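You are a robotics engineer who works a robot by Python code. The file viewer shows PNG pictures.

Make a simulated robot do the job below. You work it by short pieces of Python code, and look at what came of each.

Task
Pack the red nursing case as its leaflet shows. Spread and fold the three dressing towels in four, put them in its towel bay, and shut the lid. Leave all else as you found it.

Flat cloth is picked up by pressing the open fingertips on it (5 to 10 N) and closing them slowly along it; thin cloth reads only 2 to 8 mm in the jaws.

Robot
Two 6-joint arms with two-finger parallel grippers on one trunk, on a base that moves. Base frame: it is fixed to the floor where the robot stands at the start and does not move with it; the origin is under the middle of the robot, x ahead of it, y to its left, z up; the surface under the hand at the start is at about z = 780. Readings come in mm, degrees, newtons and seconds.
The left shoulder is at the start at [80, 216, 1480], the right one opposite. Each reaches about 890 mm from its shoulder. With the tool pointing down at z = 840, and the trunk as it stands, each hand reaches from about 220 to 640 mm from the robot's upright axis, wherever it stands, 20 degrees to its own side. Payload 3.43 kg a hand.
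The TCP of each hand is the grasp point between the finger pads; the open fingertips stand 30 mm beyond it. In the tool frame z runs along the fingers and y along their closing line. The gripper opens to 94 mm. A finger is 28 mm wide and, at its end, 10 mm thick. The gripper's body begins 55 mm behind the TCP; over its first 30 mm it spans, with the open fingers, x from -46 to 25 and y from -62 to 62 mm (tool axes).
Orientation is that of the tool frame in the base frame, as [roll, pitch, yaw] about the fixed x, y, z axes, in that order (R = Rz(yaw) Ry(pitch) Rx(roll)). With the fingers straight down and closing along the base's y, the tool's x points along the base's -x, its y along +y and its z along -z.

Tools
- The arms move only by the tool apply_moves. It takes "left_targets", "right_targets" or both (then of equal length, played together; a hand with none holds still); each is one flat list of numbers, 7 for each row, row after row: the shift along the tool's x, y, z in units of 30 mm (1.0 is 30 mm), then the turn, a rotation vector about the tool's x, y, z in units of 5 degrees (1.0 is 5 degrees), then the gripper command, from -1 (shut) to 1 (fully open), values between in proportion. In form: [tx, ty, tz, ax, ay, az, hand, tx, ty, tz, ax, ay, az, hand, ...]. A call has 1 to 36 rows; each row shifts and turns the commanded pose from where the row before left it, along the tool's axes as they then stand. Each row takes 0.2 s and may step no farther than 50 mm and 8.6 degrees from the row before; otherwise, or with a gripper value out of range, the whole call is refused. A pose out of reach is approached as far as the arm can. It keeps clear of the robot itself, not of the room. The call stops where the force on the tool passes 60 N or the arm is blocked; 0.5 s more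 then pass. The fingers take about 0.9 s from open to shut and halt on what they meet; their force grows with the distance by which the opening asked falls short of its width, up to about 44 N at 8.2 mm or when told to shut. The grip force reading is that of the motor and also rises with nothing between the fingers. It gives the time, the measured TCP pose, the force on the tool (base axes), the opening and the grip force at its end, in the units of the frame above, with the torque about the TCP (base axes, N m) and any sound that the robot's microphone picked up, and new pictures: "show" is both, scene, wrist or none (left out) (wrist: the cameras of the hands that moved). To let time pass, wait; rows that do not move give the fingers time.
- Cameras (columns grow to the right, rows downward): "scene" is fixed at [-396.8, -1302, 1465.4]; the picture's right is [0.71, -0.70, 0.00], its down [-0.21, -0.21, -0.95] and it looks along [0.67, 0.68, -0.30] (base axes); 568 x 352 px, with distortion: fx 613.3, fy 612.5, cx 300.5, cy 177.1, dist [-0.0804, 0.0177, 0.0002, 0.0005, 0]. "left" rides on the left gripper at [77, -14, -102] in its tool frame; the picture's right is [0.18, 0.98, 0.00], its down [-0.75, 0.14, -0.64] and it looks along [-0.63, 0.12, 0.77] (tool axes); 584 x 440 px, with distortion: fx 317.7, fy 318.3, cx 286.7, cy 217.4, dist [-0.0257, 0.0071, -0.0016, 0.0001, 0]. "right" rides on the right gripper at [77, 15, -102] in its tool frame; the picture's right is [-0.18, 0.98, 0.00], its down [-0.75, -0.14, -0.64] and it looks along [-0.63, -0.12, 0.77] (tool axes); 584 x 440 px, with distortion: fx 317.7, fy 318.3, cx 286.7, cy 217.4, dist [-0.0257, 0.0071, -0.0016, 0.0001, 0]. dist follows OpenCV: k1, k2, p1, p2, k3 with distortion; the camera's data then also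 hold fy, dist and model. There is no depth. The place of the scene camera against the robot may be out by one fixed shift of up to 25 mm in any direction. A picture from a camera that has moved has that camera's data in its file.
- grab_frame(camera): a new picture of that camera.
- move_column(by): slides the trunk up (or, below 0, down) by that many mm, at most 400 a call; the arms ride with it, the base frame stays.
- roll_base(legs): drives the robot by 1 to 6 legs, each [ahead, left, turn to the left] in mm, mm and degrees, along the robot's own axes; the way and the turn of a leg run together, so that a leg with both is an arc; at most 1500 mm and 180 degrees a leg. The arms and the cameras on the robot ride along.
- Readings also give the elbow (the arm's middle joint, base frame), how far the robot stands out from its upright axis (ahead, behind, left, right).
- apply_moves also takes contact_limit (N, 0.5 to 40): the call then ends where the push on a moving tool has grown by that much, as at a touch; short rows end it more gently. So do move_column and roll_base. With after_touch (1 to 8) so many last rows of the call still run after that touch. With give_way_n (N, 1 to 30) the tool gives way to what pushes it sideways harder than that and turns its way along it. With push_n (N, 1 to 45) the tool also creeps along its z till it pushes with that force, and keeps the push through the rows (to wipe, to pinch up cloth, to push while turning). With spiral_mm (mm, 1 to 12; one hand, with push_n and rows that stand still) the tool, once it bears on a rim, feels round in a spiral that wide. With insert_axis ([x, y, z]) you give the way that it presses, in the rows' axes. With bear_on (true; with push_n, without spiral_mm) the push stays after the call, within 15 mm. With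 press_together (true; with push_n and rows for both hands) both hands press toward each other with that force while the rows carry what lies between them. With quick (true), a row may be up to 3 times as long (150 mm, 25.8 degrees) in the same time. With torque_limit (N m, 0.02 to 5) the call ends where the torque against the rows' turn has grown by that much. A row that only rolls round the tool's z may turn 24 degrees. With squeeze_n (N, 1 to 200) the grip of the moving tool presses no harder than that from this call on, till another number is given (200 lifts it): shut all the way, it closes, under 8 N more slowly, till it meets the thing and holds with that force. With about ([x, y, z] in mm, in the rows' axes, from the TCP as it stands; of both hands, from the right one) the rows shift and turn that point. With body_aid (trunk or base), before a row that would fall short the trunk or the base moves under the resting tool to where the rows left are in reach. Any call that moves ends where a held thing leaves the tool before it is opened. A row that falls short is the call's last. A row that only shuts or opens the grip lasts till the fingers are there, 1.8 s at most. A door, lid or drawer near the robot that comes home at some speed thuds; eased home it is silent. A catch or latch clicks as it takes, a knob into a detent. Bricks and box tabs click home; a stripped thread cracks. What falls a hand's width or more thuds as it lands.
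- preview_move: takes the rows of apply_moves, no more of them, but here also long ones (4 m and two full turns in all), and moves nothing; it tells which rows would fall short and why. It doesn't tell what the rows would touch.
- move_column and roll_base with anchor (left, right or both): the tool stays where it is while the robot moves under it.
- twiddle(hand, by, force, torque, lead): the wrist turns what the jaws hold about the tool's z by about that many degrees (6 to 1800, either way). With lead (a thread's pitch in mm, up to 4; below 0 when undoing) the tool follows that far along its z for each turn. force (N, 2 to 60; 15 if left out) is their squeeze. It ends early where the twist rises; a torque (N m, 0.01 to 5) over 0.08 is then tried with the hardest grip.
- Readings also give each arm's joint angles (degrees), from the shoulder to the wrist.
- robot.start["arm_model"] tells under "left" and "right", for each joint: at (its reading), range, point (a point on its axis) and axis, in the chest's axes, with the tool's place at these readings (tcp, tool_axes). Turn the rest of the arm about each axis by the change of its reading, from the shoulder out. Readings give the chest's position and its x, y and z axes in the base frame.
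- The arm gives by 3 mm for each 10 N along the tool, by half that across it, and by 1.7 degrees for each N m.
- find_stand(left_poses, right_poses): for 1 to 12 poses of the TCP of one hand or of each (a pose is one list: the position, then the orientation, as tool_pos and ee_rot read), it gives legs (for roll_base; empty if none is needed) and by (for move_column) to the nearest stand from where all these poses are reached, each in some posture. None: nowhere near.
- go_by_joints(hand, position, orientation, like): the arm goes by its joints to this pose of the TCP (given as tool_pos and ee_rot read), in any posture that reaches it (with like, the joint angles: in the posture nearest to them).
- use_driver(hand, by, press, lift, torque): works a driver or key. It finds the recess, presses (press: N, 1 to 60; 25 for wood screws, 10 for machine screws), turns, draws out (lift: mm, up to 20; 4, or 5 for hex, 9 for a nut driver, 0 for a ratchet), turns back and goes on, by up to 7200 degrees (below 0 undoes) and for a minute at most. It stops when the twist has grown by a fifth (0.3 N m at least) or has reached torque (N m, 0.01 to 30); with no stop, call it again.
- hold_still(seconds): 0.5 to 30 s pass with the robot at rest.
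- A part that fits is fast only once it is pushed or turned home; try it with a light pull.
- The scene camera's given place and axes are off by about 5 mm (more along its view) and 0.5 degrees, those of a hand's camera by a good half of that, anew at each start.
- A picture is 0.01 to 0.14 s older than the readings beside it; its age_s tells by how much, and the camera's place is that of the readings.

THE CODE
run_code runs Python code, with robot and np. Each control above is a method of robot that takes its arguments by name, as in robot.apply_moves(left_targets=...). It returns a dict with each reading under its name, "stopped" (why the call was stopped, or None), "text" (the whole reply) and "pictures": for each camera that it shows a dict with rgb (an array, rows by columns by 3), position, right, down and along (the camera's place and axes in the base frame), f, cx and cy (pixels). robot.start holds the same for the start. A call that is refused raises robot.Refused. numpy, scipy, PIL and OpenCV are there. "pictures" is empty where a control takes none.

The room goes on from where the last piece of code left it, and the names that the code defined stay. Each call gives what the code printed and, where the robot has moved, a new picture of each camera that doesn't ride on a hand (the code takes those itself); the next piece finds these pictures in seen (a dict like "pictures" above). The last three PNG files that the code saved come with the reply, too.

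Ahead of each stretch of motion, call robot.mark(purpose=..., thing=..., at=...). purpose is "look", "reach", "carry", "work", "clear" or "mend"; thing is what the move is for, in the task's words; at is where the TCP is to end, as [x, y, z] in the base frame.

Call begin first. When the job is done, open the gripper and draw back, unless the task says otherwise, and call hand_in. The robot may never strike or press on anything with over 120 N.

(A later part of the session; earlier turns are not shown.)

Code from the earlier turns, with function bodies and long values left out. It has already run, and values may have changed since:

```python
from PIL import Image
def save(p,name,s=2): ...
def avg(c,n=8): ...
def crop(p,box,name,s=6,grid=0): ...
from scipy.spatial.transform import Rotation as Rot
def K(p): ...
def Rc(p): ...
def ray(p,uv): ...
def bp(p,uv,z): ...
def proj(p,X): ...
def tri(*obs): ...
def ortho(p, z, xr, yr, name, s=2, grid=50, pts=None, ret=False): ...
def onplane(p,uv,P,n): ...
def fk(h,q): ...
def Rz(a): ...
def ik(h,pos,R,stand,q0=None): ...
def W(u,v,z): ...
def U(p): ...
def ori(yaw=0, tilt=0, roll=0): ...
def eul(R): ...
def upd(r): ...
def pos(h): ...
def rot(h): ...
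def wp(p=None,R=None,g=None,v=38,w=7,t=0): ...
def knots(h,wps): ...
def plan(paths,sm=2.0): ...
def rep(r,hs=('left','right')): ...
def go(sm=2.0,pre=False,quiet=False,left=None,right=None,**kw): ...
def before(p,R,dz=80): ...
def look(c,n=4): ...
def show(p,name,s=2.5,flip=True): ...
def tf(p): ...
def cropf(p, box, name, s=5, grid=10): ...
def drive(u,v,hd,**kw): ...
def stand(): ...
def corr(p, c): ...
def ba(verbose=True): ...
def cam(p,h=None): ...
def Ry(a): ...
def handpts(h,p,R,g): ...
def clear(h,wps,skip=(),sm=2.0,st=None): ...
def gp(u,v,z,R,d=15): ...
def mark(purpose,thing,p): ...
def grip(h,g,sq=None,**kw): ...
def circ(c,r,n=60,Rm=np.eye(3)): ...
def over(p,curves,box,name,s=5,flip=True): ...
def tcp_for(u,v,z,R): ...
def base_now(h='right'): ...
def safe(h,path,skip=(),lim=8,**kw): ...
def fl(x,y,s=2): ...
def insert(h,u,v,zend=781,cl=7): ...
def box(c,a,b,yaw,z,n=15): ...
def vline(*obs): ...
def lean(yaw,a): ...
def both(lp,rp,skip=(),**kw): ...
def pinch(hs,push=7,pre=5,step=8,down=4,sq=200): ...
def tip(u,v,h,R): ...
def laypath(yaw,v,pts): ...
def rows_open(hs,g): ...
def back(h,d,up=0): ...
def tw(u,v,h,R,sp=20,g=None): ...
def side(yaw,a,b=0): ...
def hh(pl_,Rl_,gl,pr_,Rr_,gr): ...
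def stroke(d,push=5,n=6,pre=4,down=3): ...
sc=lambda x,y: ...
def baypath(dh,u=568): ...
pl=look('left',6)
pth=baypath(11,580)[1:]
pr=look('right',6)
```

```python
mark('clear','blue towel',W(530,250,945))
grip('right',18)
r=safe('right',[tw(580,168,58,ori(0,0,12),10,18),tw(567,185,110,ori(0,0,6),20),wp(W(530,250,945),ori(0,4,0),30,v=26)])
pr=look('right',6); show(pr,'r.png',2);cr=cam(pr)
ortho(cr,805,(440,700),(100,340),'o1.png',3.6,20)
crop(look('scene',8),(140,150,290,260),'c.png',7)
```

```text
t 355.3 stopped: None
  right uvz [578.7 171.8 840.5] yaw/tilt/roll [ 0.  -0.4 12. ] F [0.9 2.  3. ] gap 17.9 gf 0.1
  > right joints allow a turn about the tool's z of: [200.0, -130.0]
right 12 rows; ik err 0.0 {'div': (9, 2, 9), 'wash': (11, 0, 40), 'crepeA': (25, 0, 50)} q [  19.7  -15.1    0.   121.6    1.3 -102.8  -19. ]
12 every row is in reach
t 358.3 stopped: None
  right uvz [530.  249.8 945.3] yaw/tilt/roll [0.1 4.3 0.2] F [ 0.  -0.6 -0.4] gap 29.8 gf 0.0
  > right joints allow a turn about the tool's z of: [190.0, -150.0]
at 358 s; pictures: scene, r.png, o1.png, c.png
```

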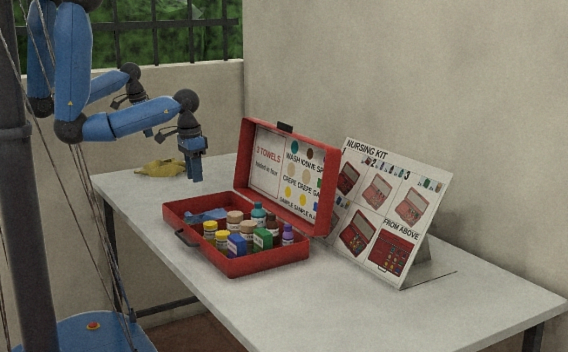

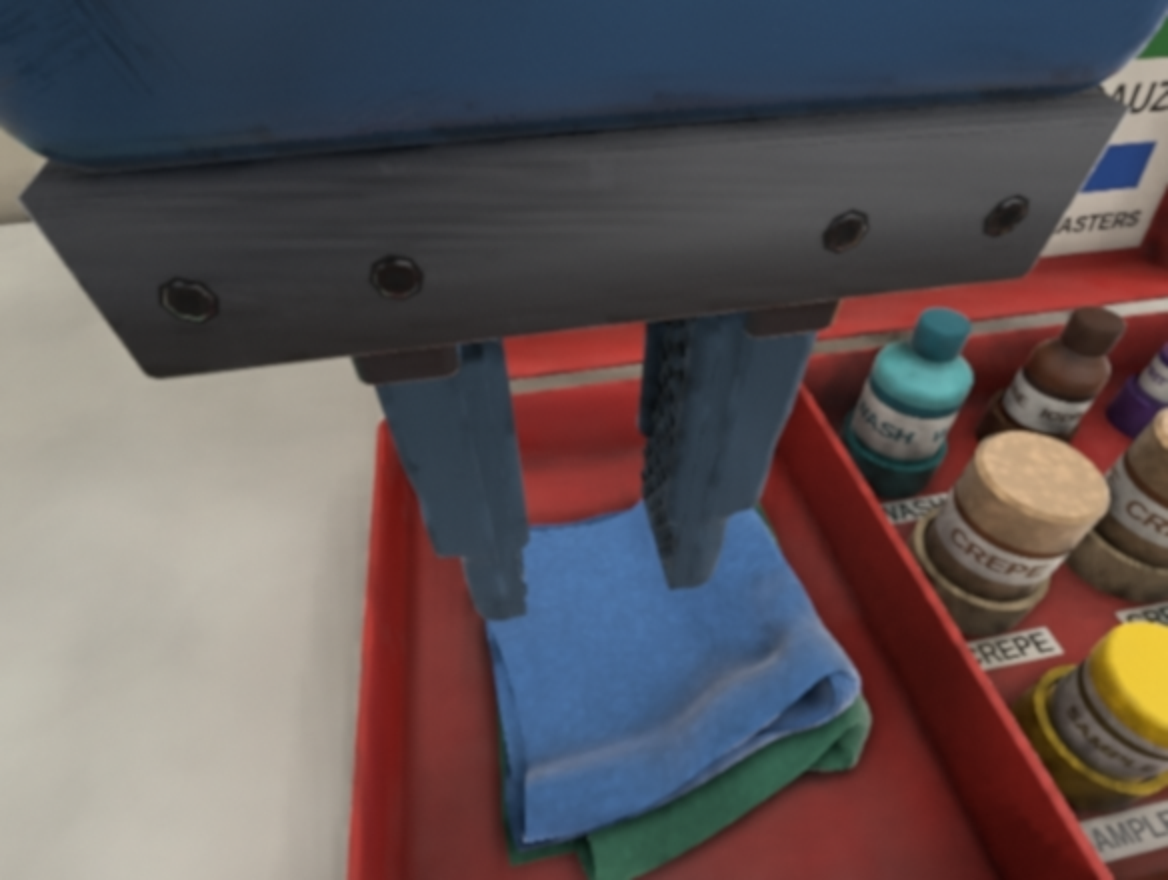

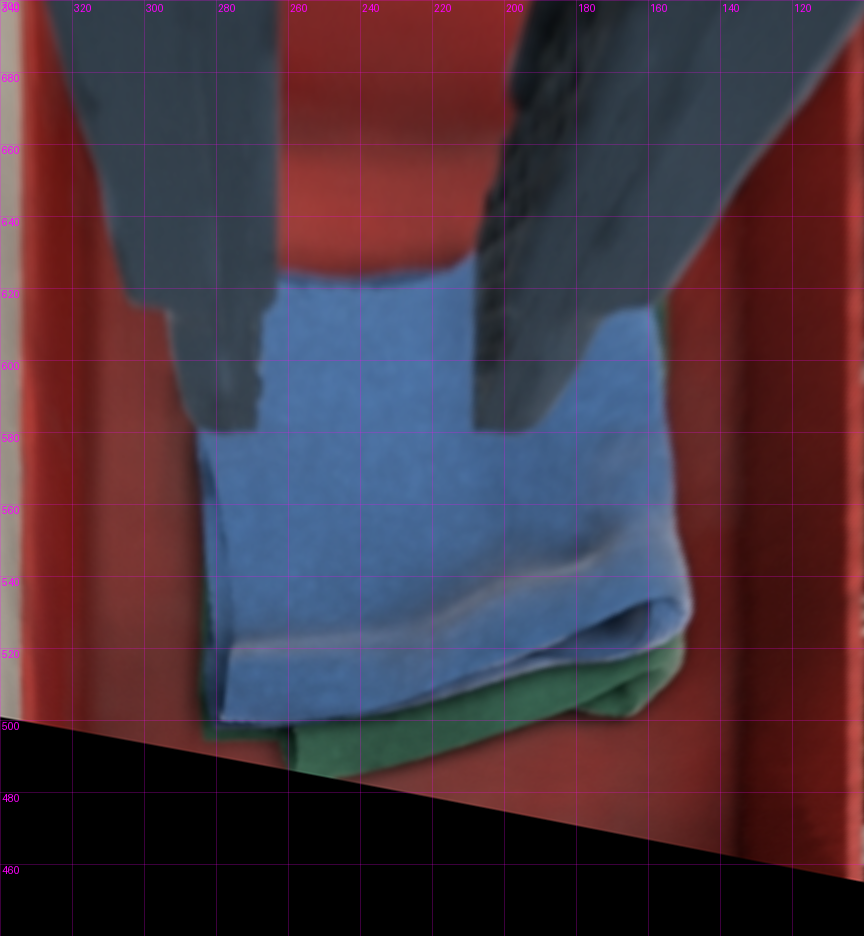

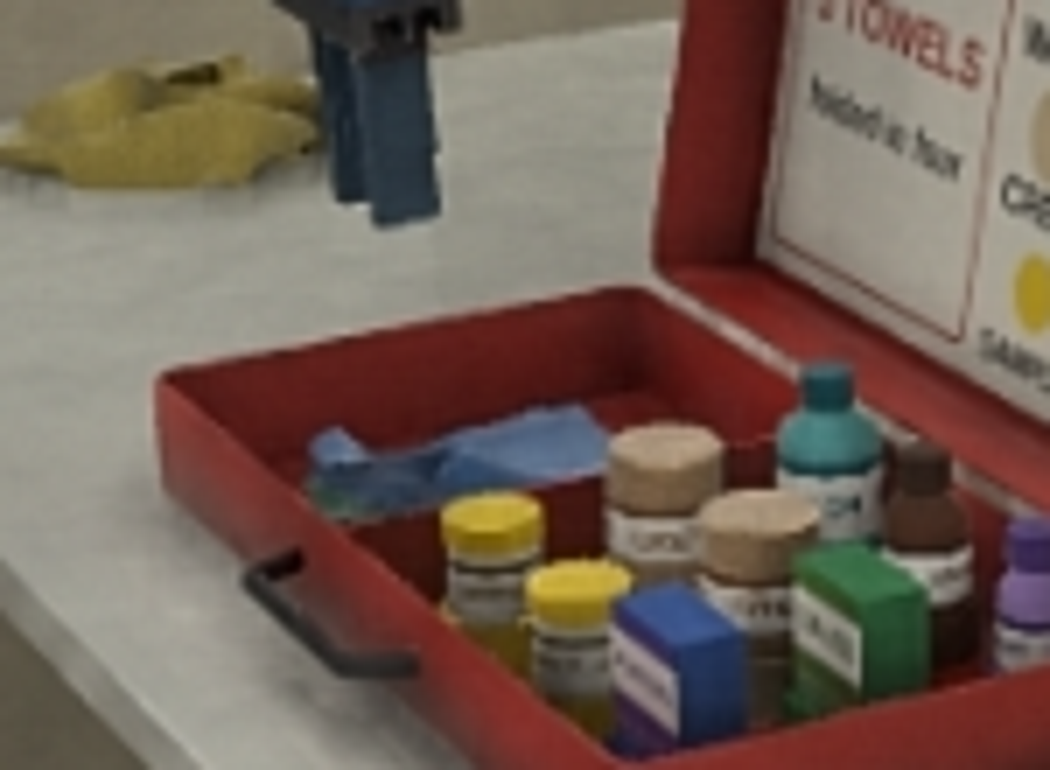

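```python
pl=look('left',10);cl=cam(pl);pyl=pl
ortho(cl,792,(480,800),(660,940),'o1.png',3.4,20)
im=Image.fromarray(pl['rgb']).rotate(180).crop((115,250,375,440)).resize((1300,950),Image.BICUBIC);im.save('l.png')
crop(look('scene',12),(125,150,200,185),'c.png',14)
```

```text
at 358 s; pictures: o1.png, l.png, c.png
```

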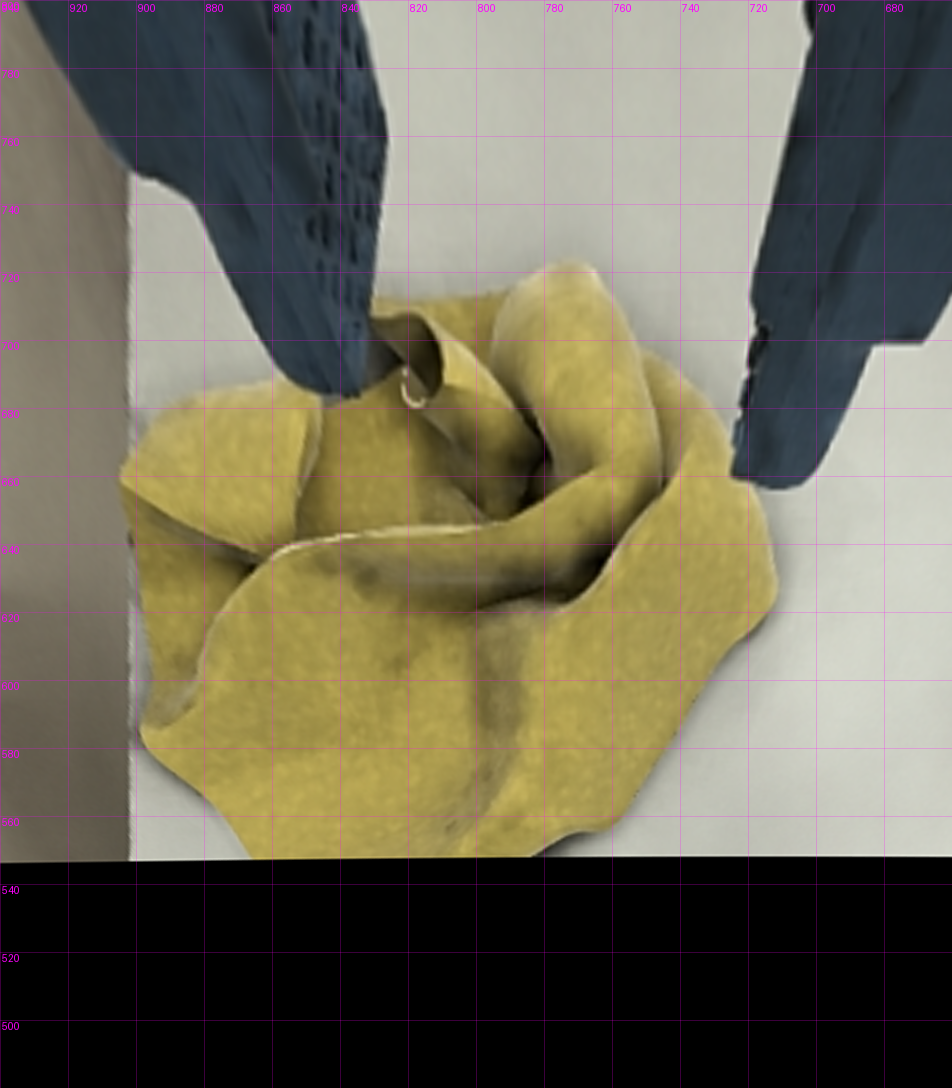

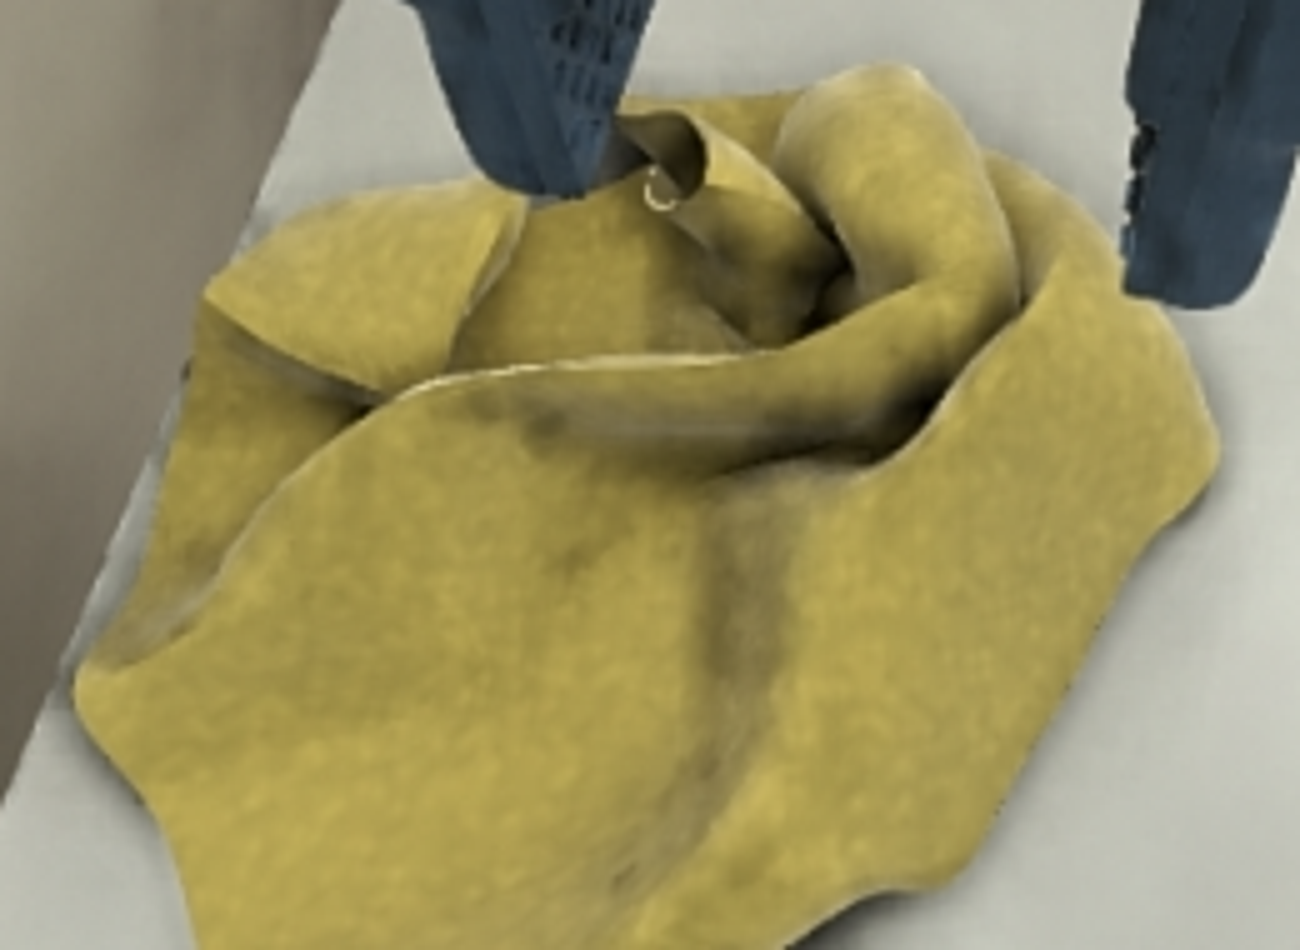

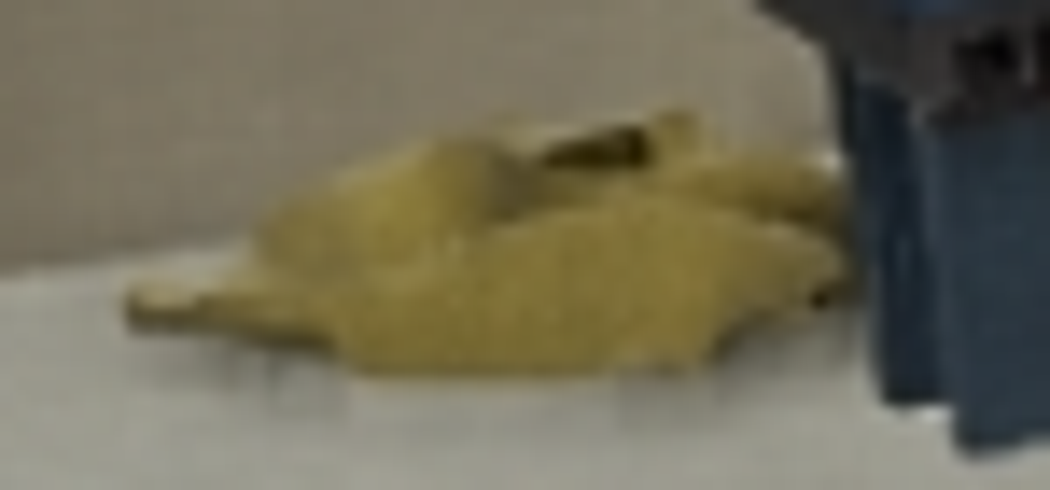

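```python
mark('reach','yellow towel',W(540,840,812))
lp=[wp(W(530,838,885),ori(-13,0),50,v=24)]
rp=[wp(W(540,420,960),ori(20,10),44,v=36)]
r=both(lp,rp)
pl=look('left',8);cl=cam(pl);show(pl,'l.png',2)
ortho(cl,787,(470,660),(740,930),'o1.png',5,20)
```

```text
left 7 rows; ik err 0.0 {} q [ 15.1 -13.8   0.  109.9  -0.  -96.1 -28.5]
right 7 rows; ik err 0.0 {} q [-17.  -16.7   0.  125.2   0.5 -98.5  -2.5]
7 every row is in reach
t 360.1 stopped: None
  left uvz [530.4 838.1 885.2] yaw/tilt/roll [-13.   -0.3  -0.4] F [-0.5  1.  -0.9] gap 49.0 gf 0.0
  right uvz [540.3 420.6 959.7] yaw/tilt/roll [19.9  9.9 -0.1] F [ 0.4 -0.8  0.7] gap 42.8 gf 0.1
  > left joints allow a turn about the tool's z of: [140.0, -200.0]
  > right joints allow a turn about the tool's z of: [170.0, -170.0]
at 360 s; pictures: scene, l.png, o1.png
```

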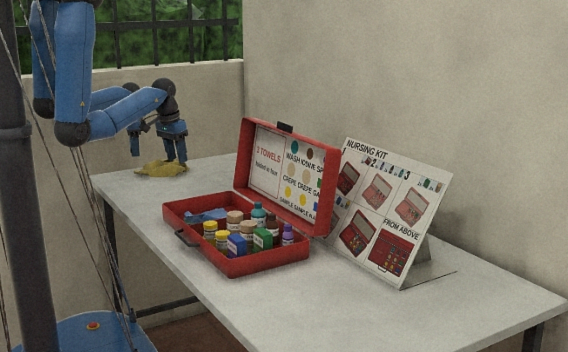

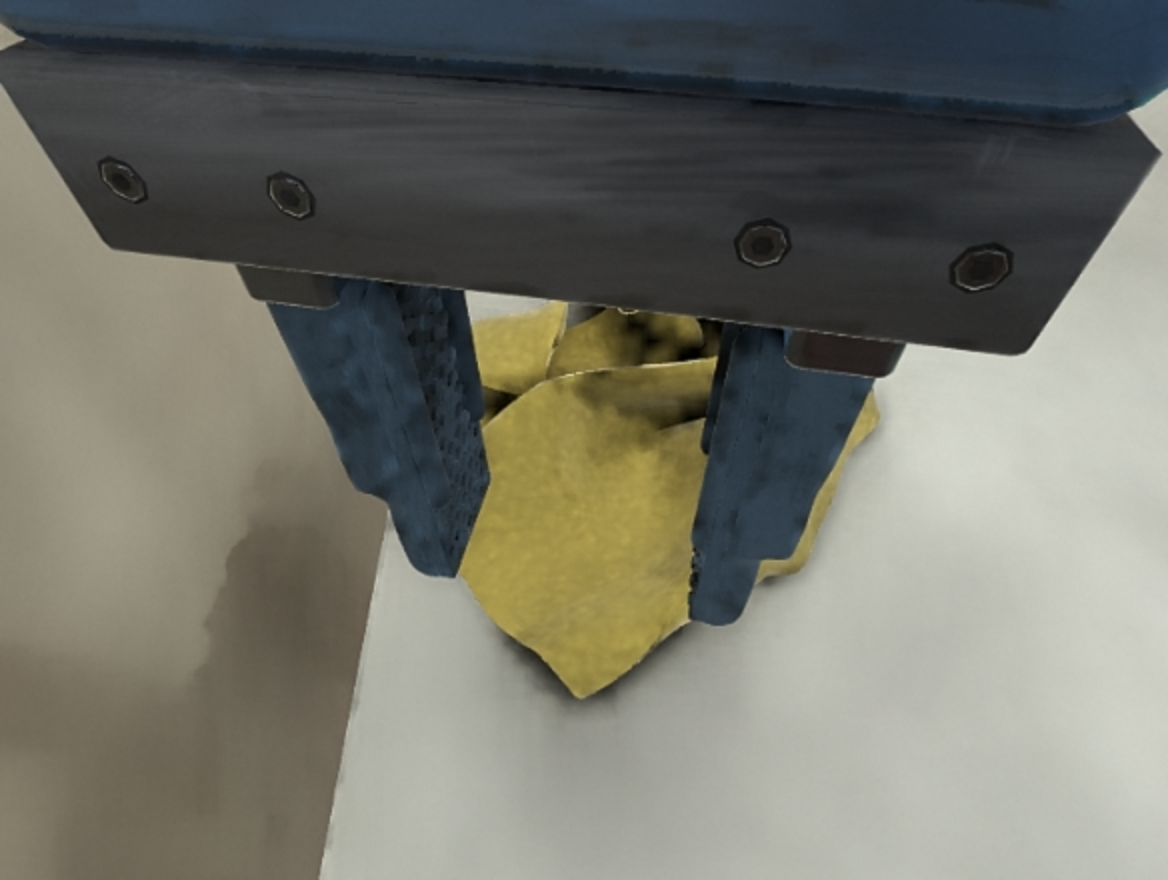

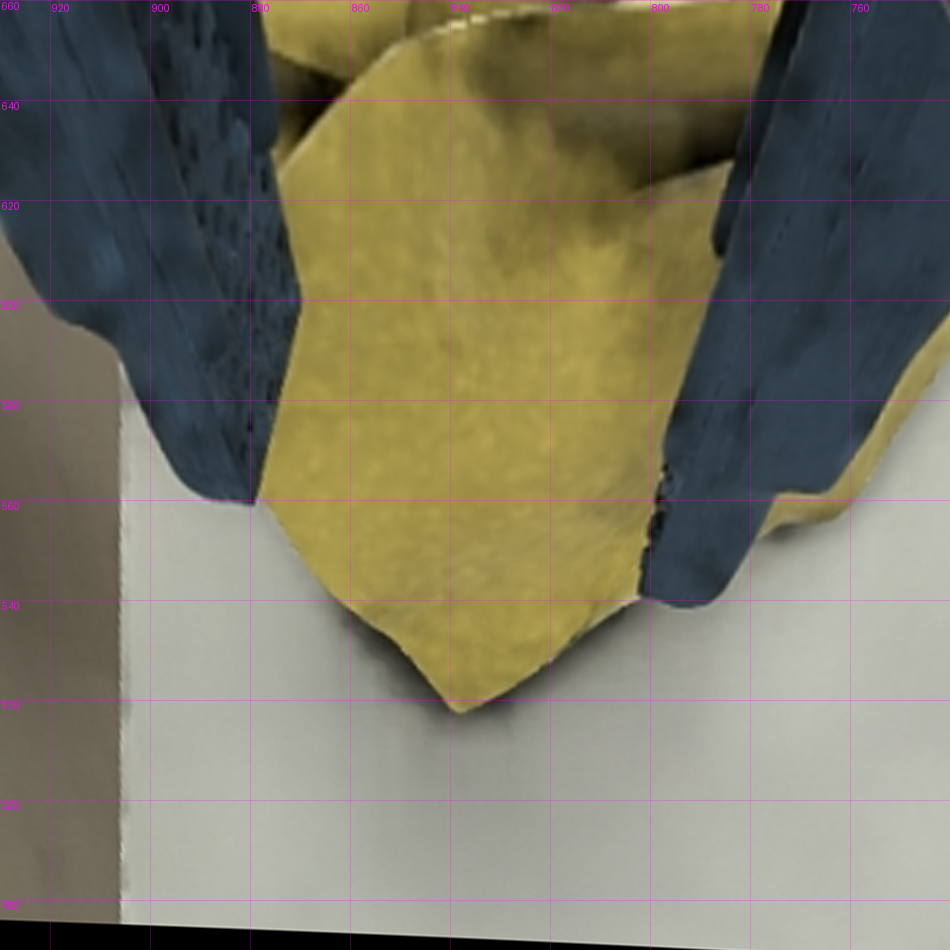

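```python
ps=look('scene',8);cs=cam(ps)
print(tri((cl,fl(582,698)),(cs,(125+122/14-.5,150+310/14-.5))))
r=safe('left',[wp(W(540,836,845),ori(-9),48,v=16),wp(W(541,836,817),ori(-9),48,v=12)])
r=pinch(['left'],push=6,pre=3)
pl=look('left',8);show(pl,'l.png',2)
```

```text
(array([516.6, 837.9, 790.3]), [0.07329338512699374, 0.07329338512725218])
left 7 rows; ik err 0.0 {} q [ 14.1 -11.    0.   95.1  -0.  -84.1 -23.5]
7 every row is in reach
t 362.3 stopped: None
  left uvz [540.6 835.3 816.8] yaw/tilt/roll [-9.3  0.3  0.2] F [-1.4  1.1 -0.9] gap 47.9 gf 0.0
  > left joints allow a turn about the tool's z of: [140.0, -190.0]
t 366.3 stopped: None
  left uvz [541.5 835.3 811.9] yaw/tilt/roll [-9.2  0.2  0.2] F [0.3 0.1 5.2] gap 2.0 gf 35.9
  > left joints allow a turn about the tool's z of: [140.0, -190.0]
at 366 s; pictures: scene, l.png
```

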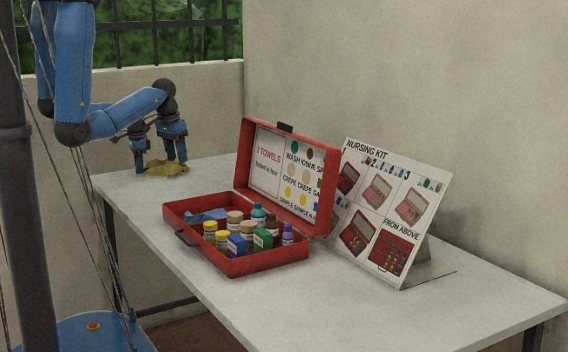

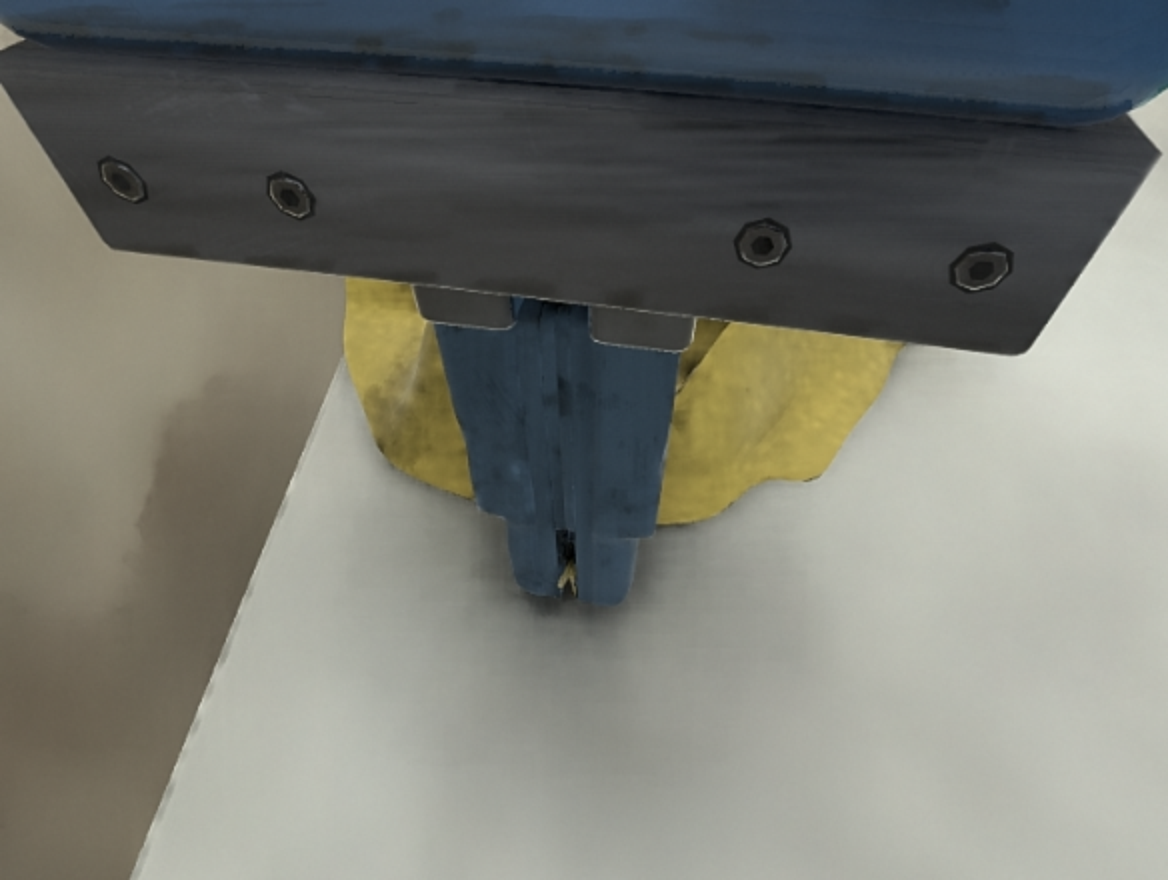

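```python
lp=[wp(W(545,830,840),g=0,v=12),wp(W(610,760,990),lean(-18,18),v=36),wp(W(680,690,1150),lean(-30,46),v=36)]
rp=[wp(W(560,470,935),ori(60,40),60,v=20,w=5)]
mark('work','yellow towel',W(680,690,1150))
r=both(lp,rp)
if r:
    pr=look('right',6); show(pr,'r.png',2)
    pl=look('left',6); show(pl,'l.png',2)
    ps=look('scene',8);crop(ps,(110,50,290,210),'c.png',6)
```

```text
left 15 rows; ik err 0.0 {} q [-16.6  -1.9   0.  137.7 -11.6 -90.9 -18.8]
right 12 rows; ik err 0.0 {} q [ -5.1 -21.5   0.  116.1  33.4 -72.  -58.6]
15 every row is in reach
t 369.8 stopped: None
  left uvz [ 679.7  690.9 1147.8] yaw/tilt/roll [-39.7  38.4  27.4] F [-0.6 -0.6 -0.4] gap 2.0 gf 35.9
  right uvz [560.5 471.1 934.5] yaw/tilt/roll [60. 40.  0.] F [ 2.1 -0.4  1.8] gap 59.8 gf 0.1
  > left joints allow a turn about the tool's z of: [150.0, -190.0]
  > right joints allow a turn about the tool's z of: [230.0, -110.0]
at 373 s; pictures: scene, r.png, l.png, c.png
```

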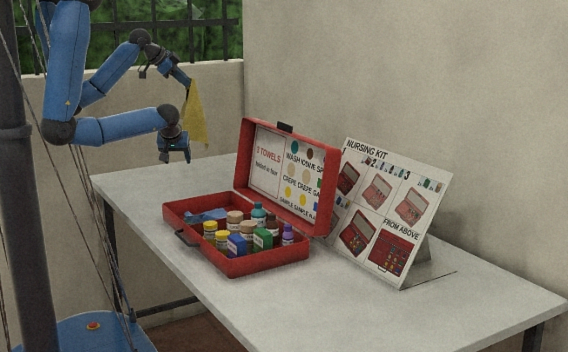

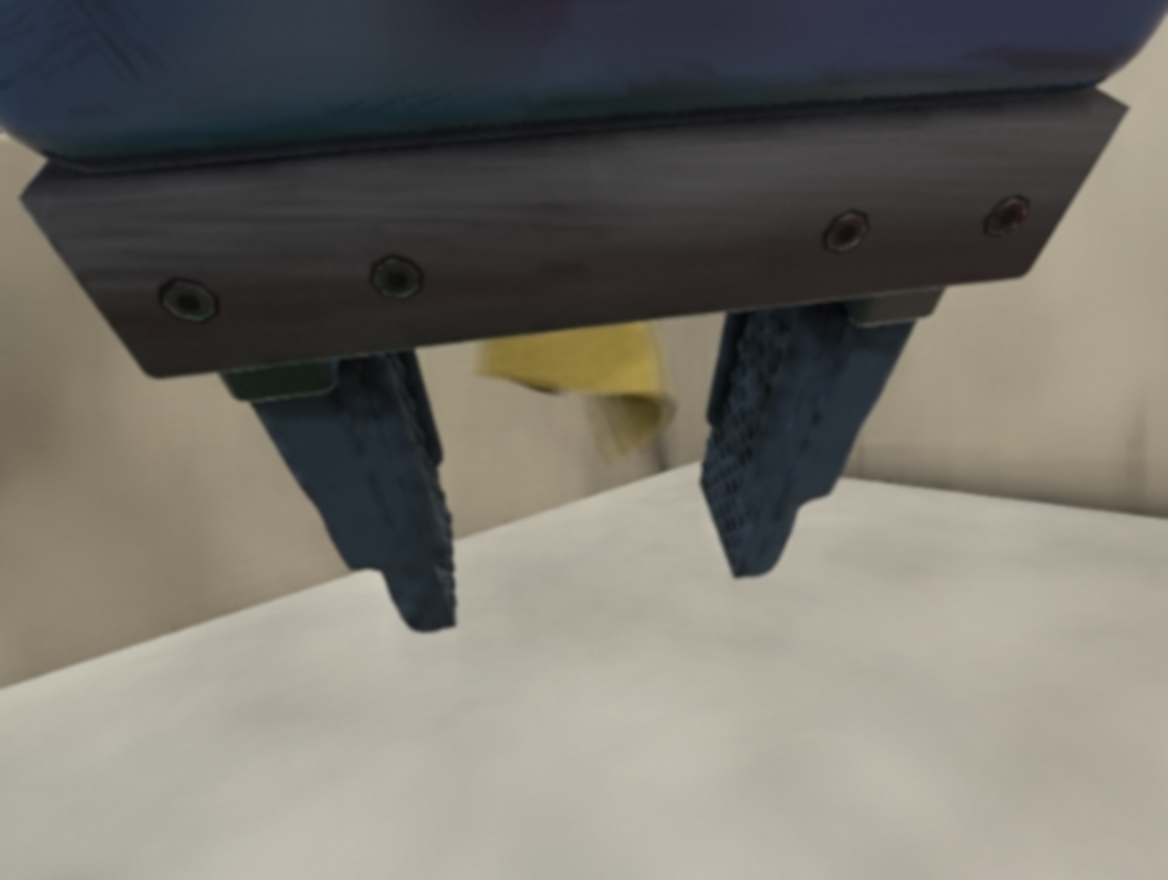

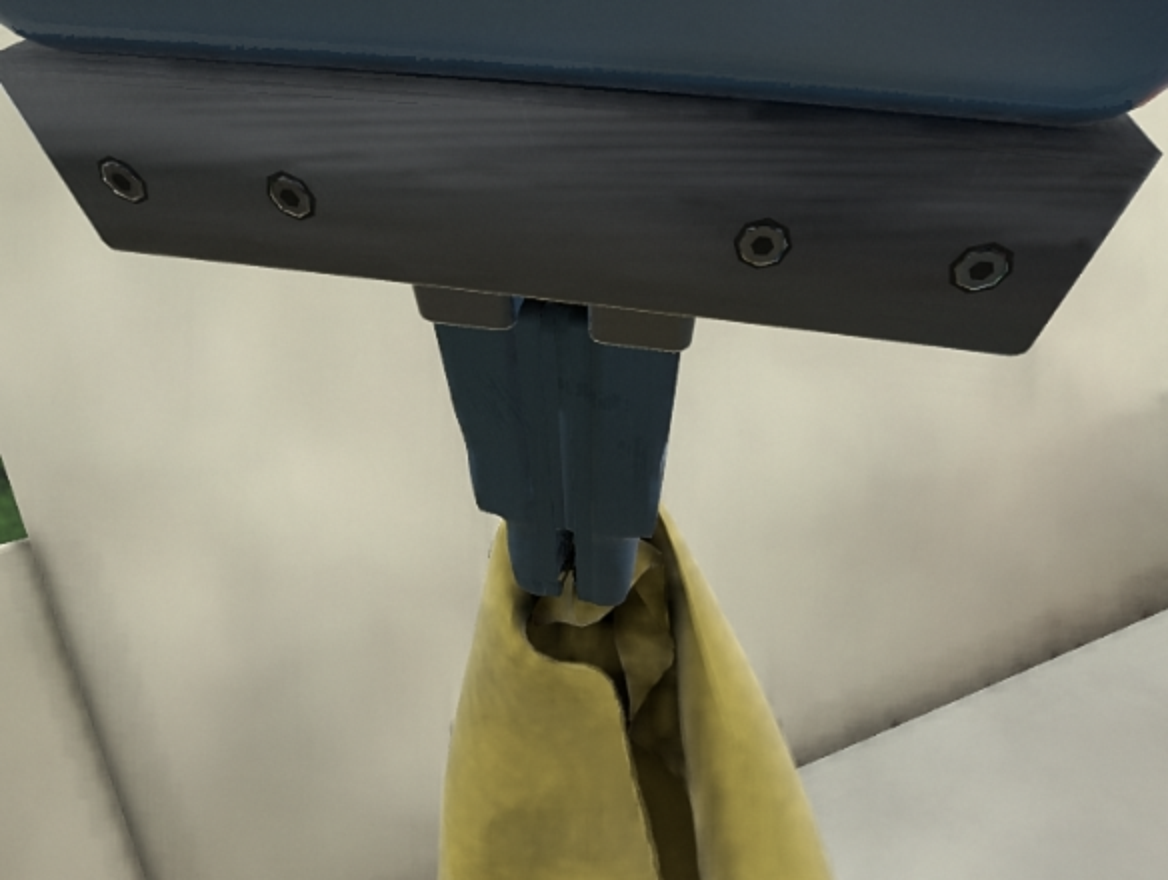

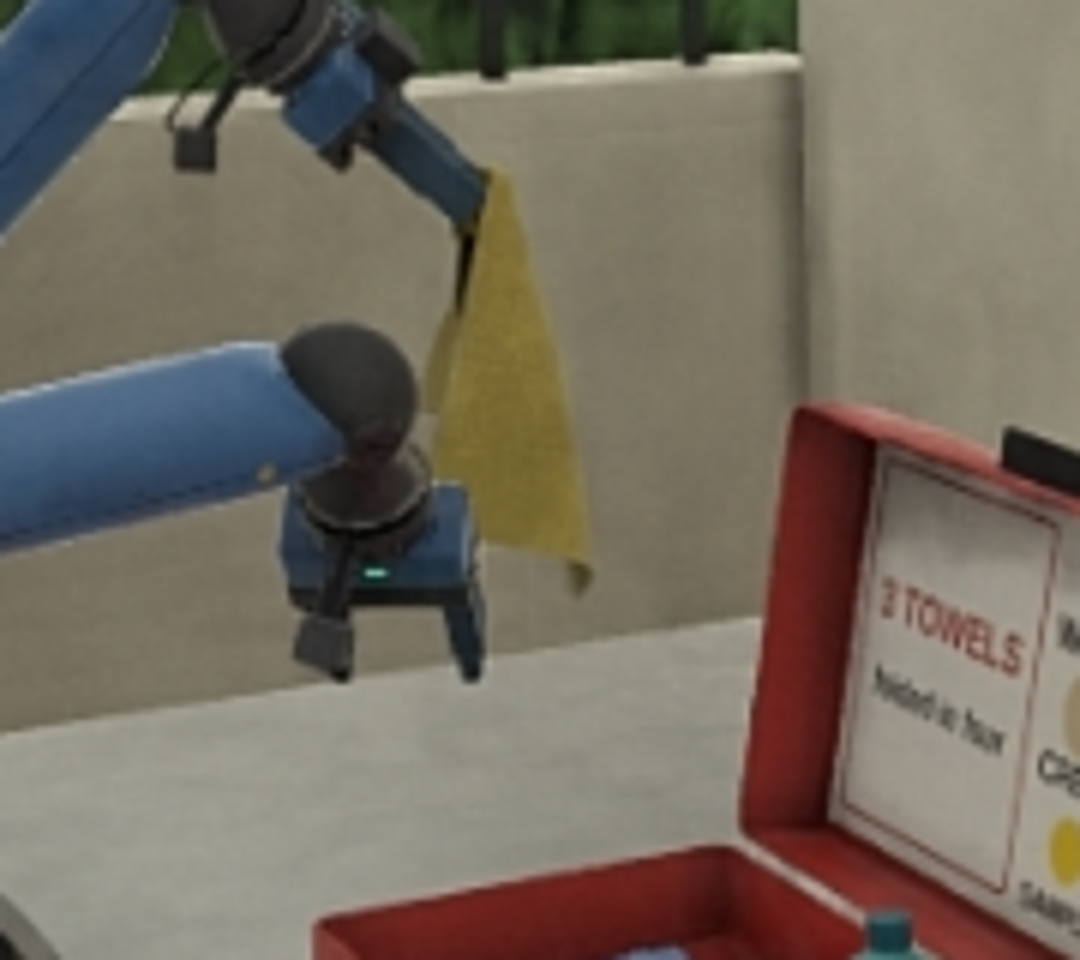

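```python
import time;time.sleep(2)
pr=look('right',2);pl=look('left',2);ps=look('scene',6)
cr=cam(pr);cl=cam(pl);cs=cam(ps)
im=Image.fromarray(pr['rgb']).rotate(180).crop((200,150,380,260)).resize((1080,660),Image.BICUBIC);im.save('r.png')
im=Image.fromarray(pl['rgb']).rotate(180).crop((200,240,440,440)).resize((1200,1000),Image.BICUBIC);im=Image.fromarray(np.clip((np.array(im)/255.)**0.6*280,0,255).astype('uint8'));im.save('l.png')
crop(ps,(160,65,230,165),'c.png',10)
sc=lambda x,y:(110+x/6-.5,50+y/6-.5)
print(tri((cr,fl(620,458)),(cs,sc(578,598))),tri((cr,fl(665,395)),(cs,sc(588,562))))
print(U(pos('left')+30*rot('left')[:,2]))
```

```text
(array([760.8, 703.3, 872.5]), [1.8996613567681855, 1.8996613567679936]) (array([735. , 626. , 918.8]), [0.8255962482515494, 0.8255962482514974])
[ 701.2  690.9 1126.9]
at 373 s; pictures: r.png, l.png, c.png
```

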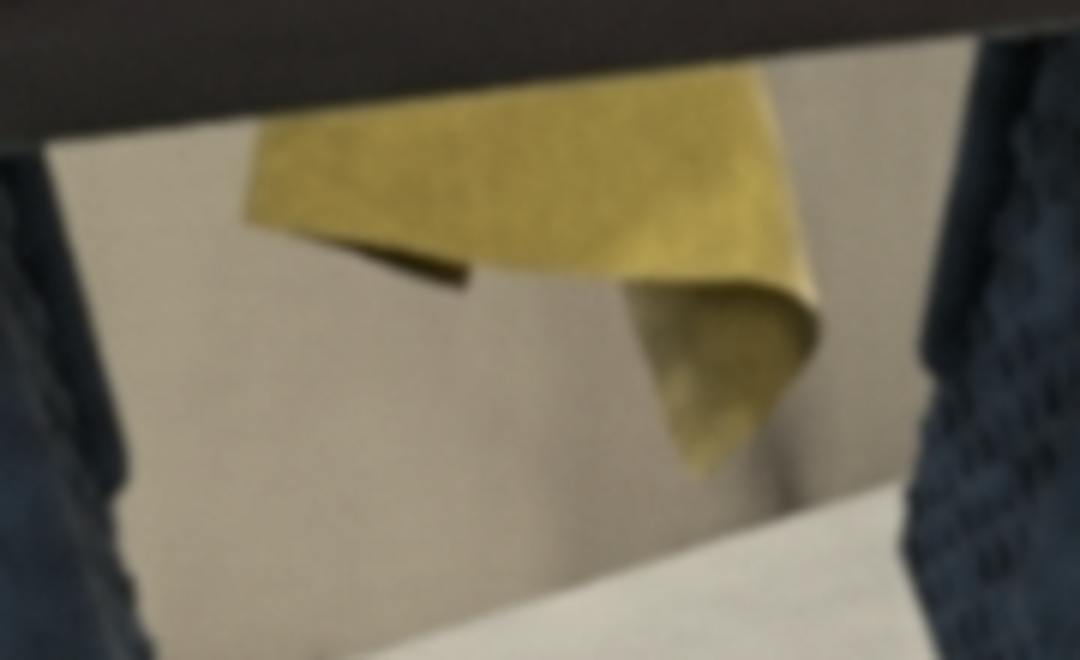

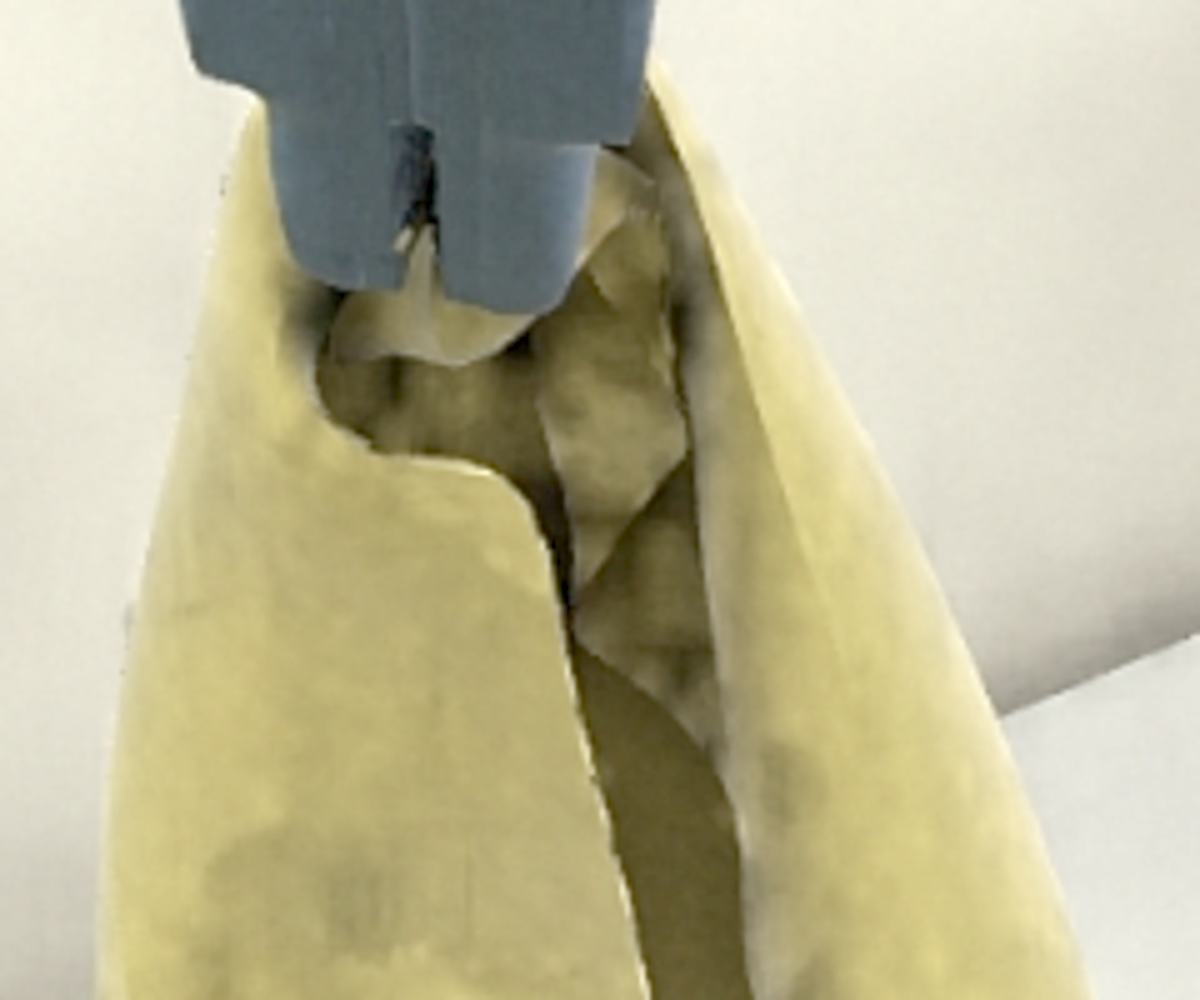

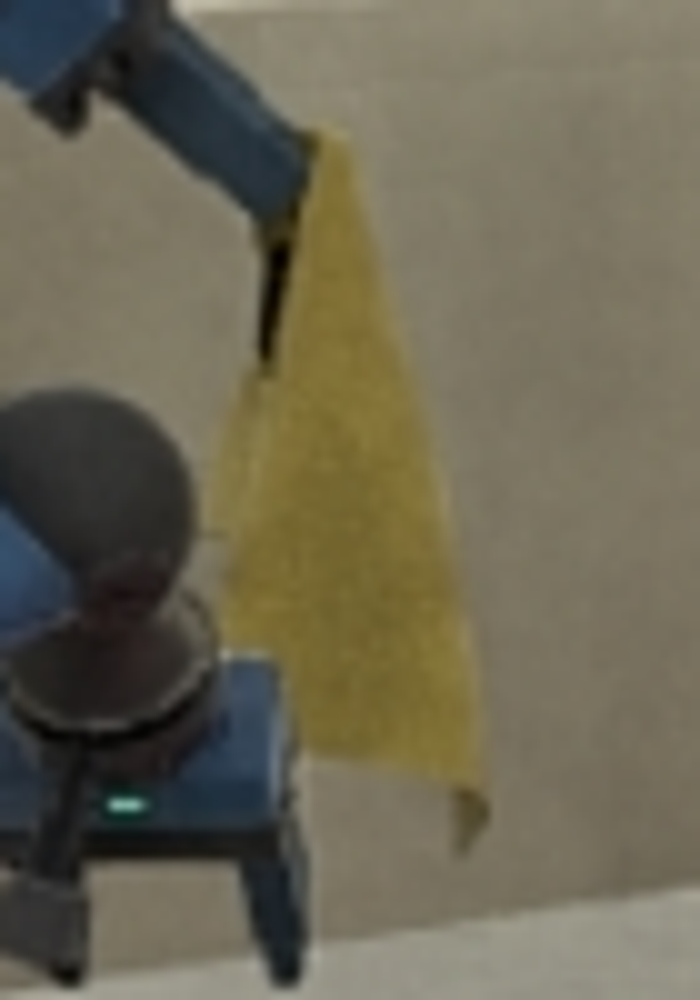

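```python
lp=[tw(712,560,320,side(-65,10,34),36),tw(712,455,280,side(-85,14,26),30),tw(710,480,238,side(-88,12,20),20),tw(705,580,160,side(-90,8,10),34),tw(695,700,78,side(-90,4,3),36),tw(688,775,36,side(-90,0,0),24)]
mark('work','yellow towel',lp[-1]['p'])
rows=plan({'left':lp},2.0)['left'];p=pos('left');R=rot('left');m=[]
for rw in rows:
    p=p+R@rw[:3]*30;R=R@Rot.from_rotvec(np.radians(rw[3:6]*5)).as_matrix();m.append(hh(p,R,0,pos('right'),rot('right'),60)[0])
print(m)
if min(m)>30:
    r=safe('left',lp)
    pr=look('right',6); show(pr,'r.png',2)
    pl=look('left',6); show(pl,'l.png',2)
    ps=look('scene',8);crop(ps,(110,100,290,240),'c.png',6)
```

```text
[217, 205, 188, 173, 157, 142, 126, 110, 95, 78, 67, 63, 66, 73, 78, 94, 116, 132, 143, 160, 178, 194, 211, 224, 228]
left 25 rows; ik err 0.0 {} q [  0.8  10.4   0.   76.9  -0.  -87.3 -91.2]
25 every row is in reach
t 378.2 stopped: None
  left uvz [688.2 774.2 846.4] yaw/tilt/roll [-90.    0.3   0.1] F [-1.2  1.1  0.2] gap 2.0 gf 36.0
  > left joints allow a turn about the tool's z of: [80.0, -260.0]
at 378 s; pictures: scene, r.png, l.png, c.png
```

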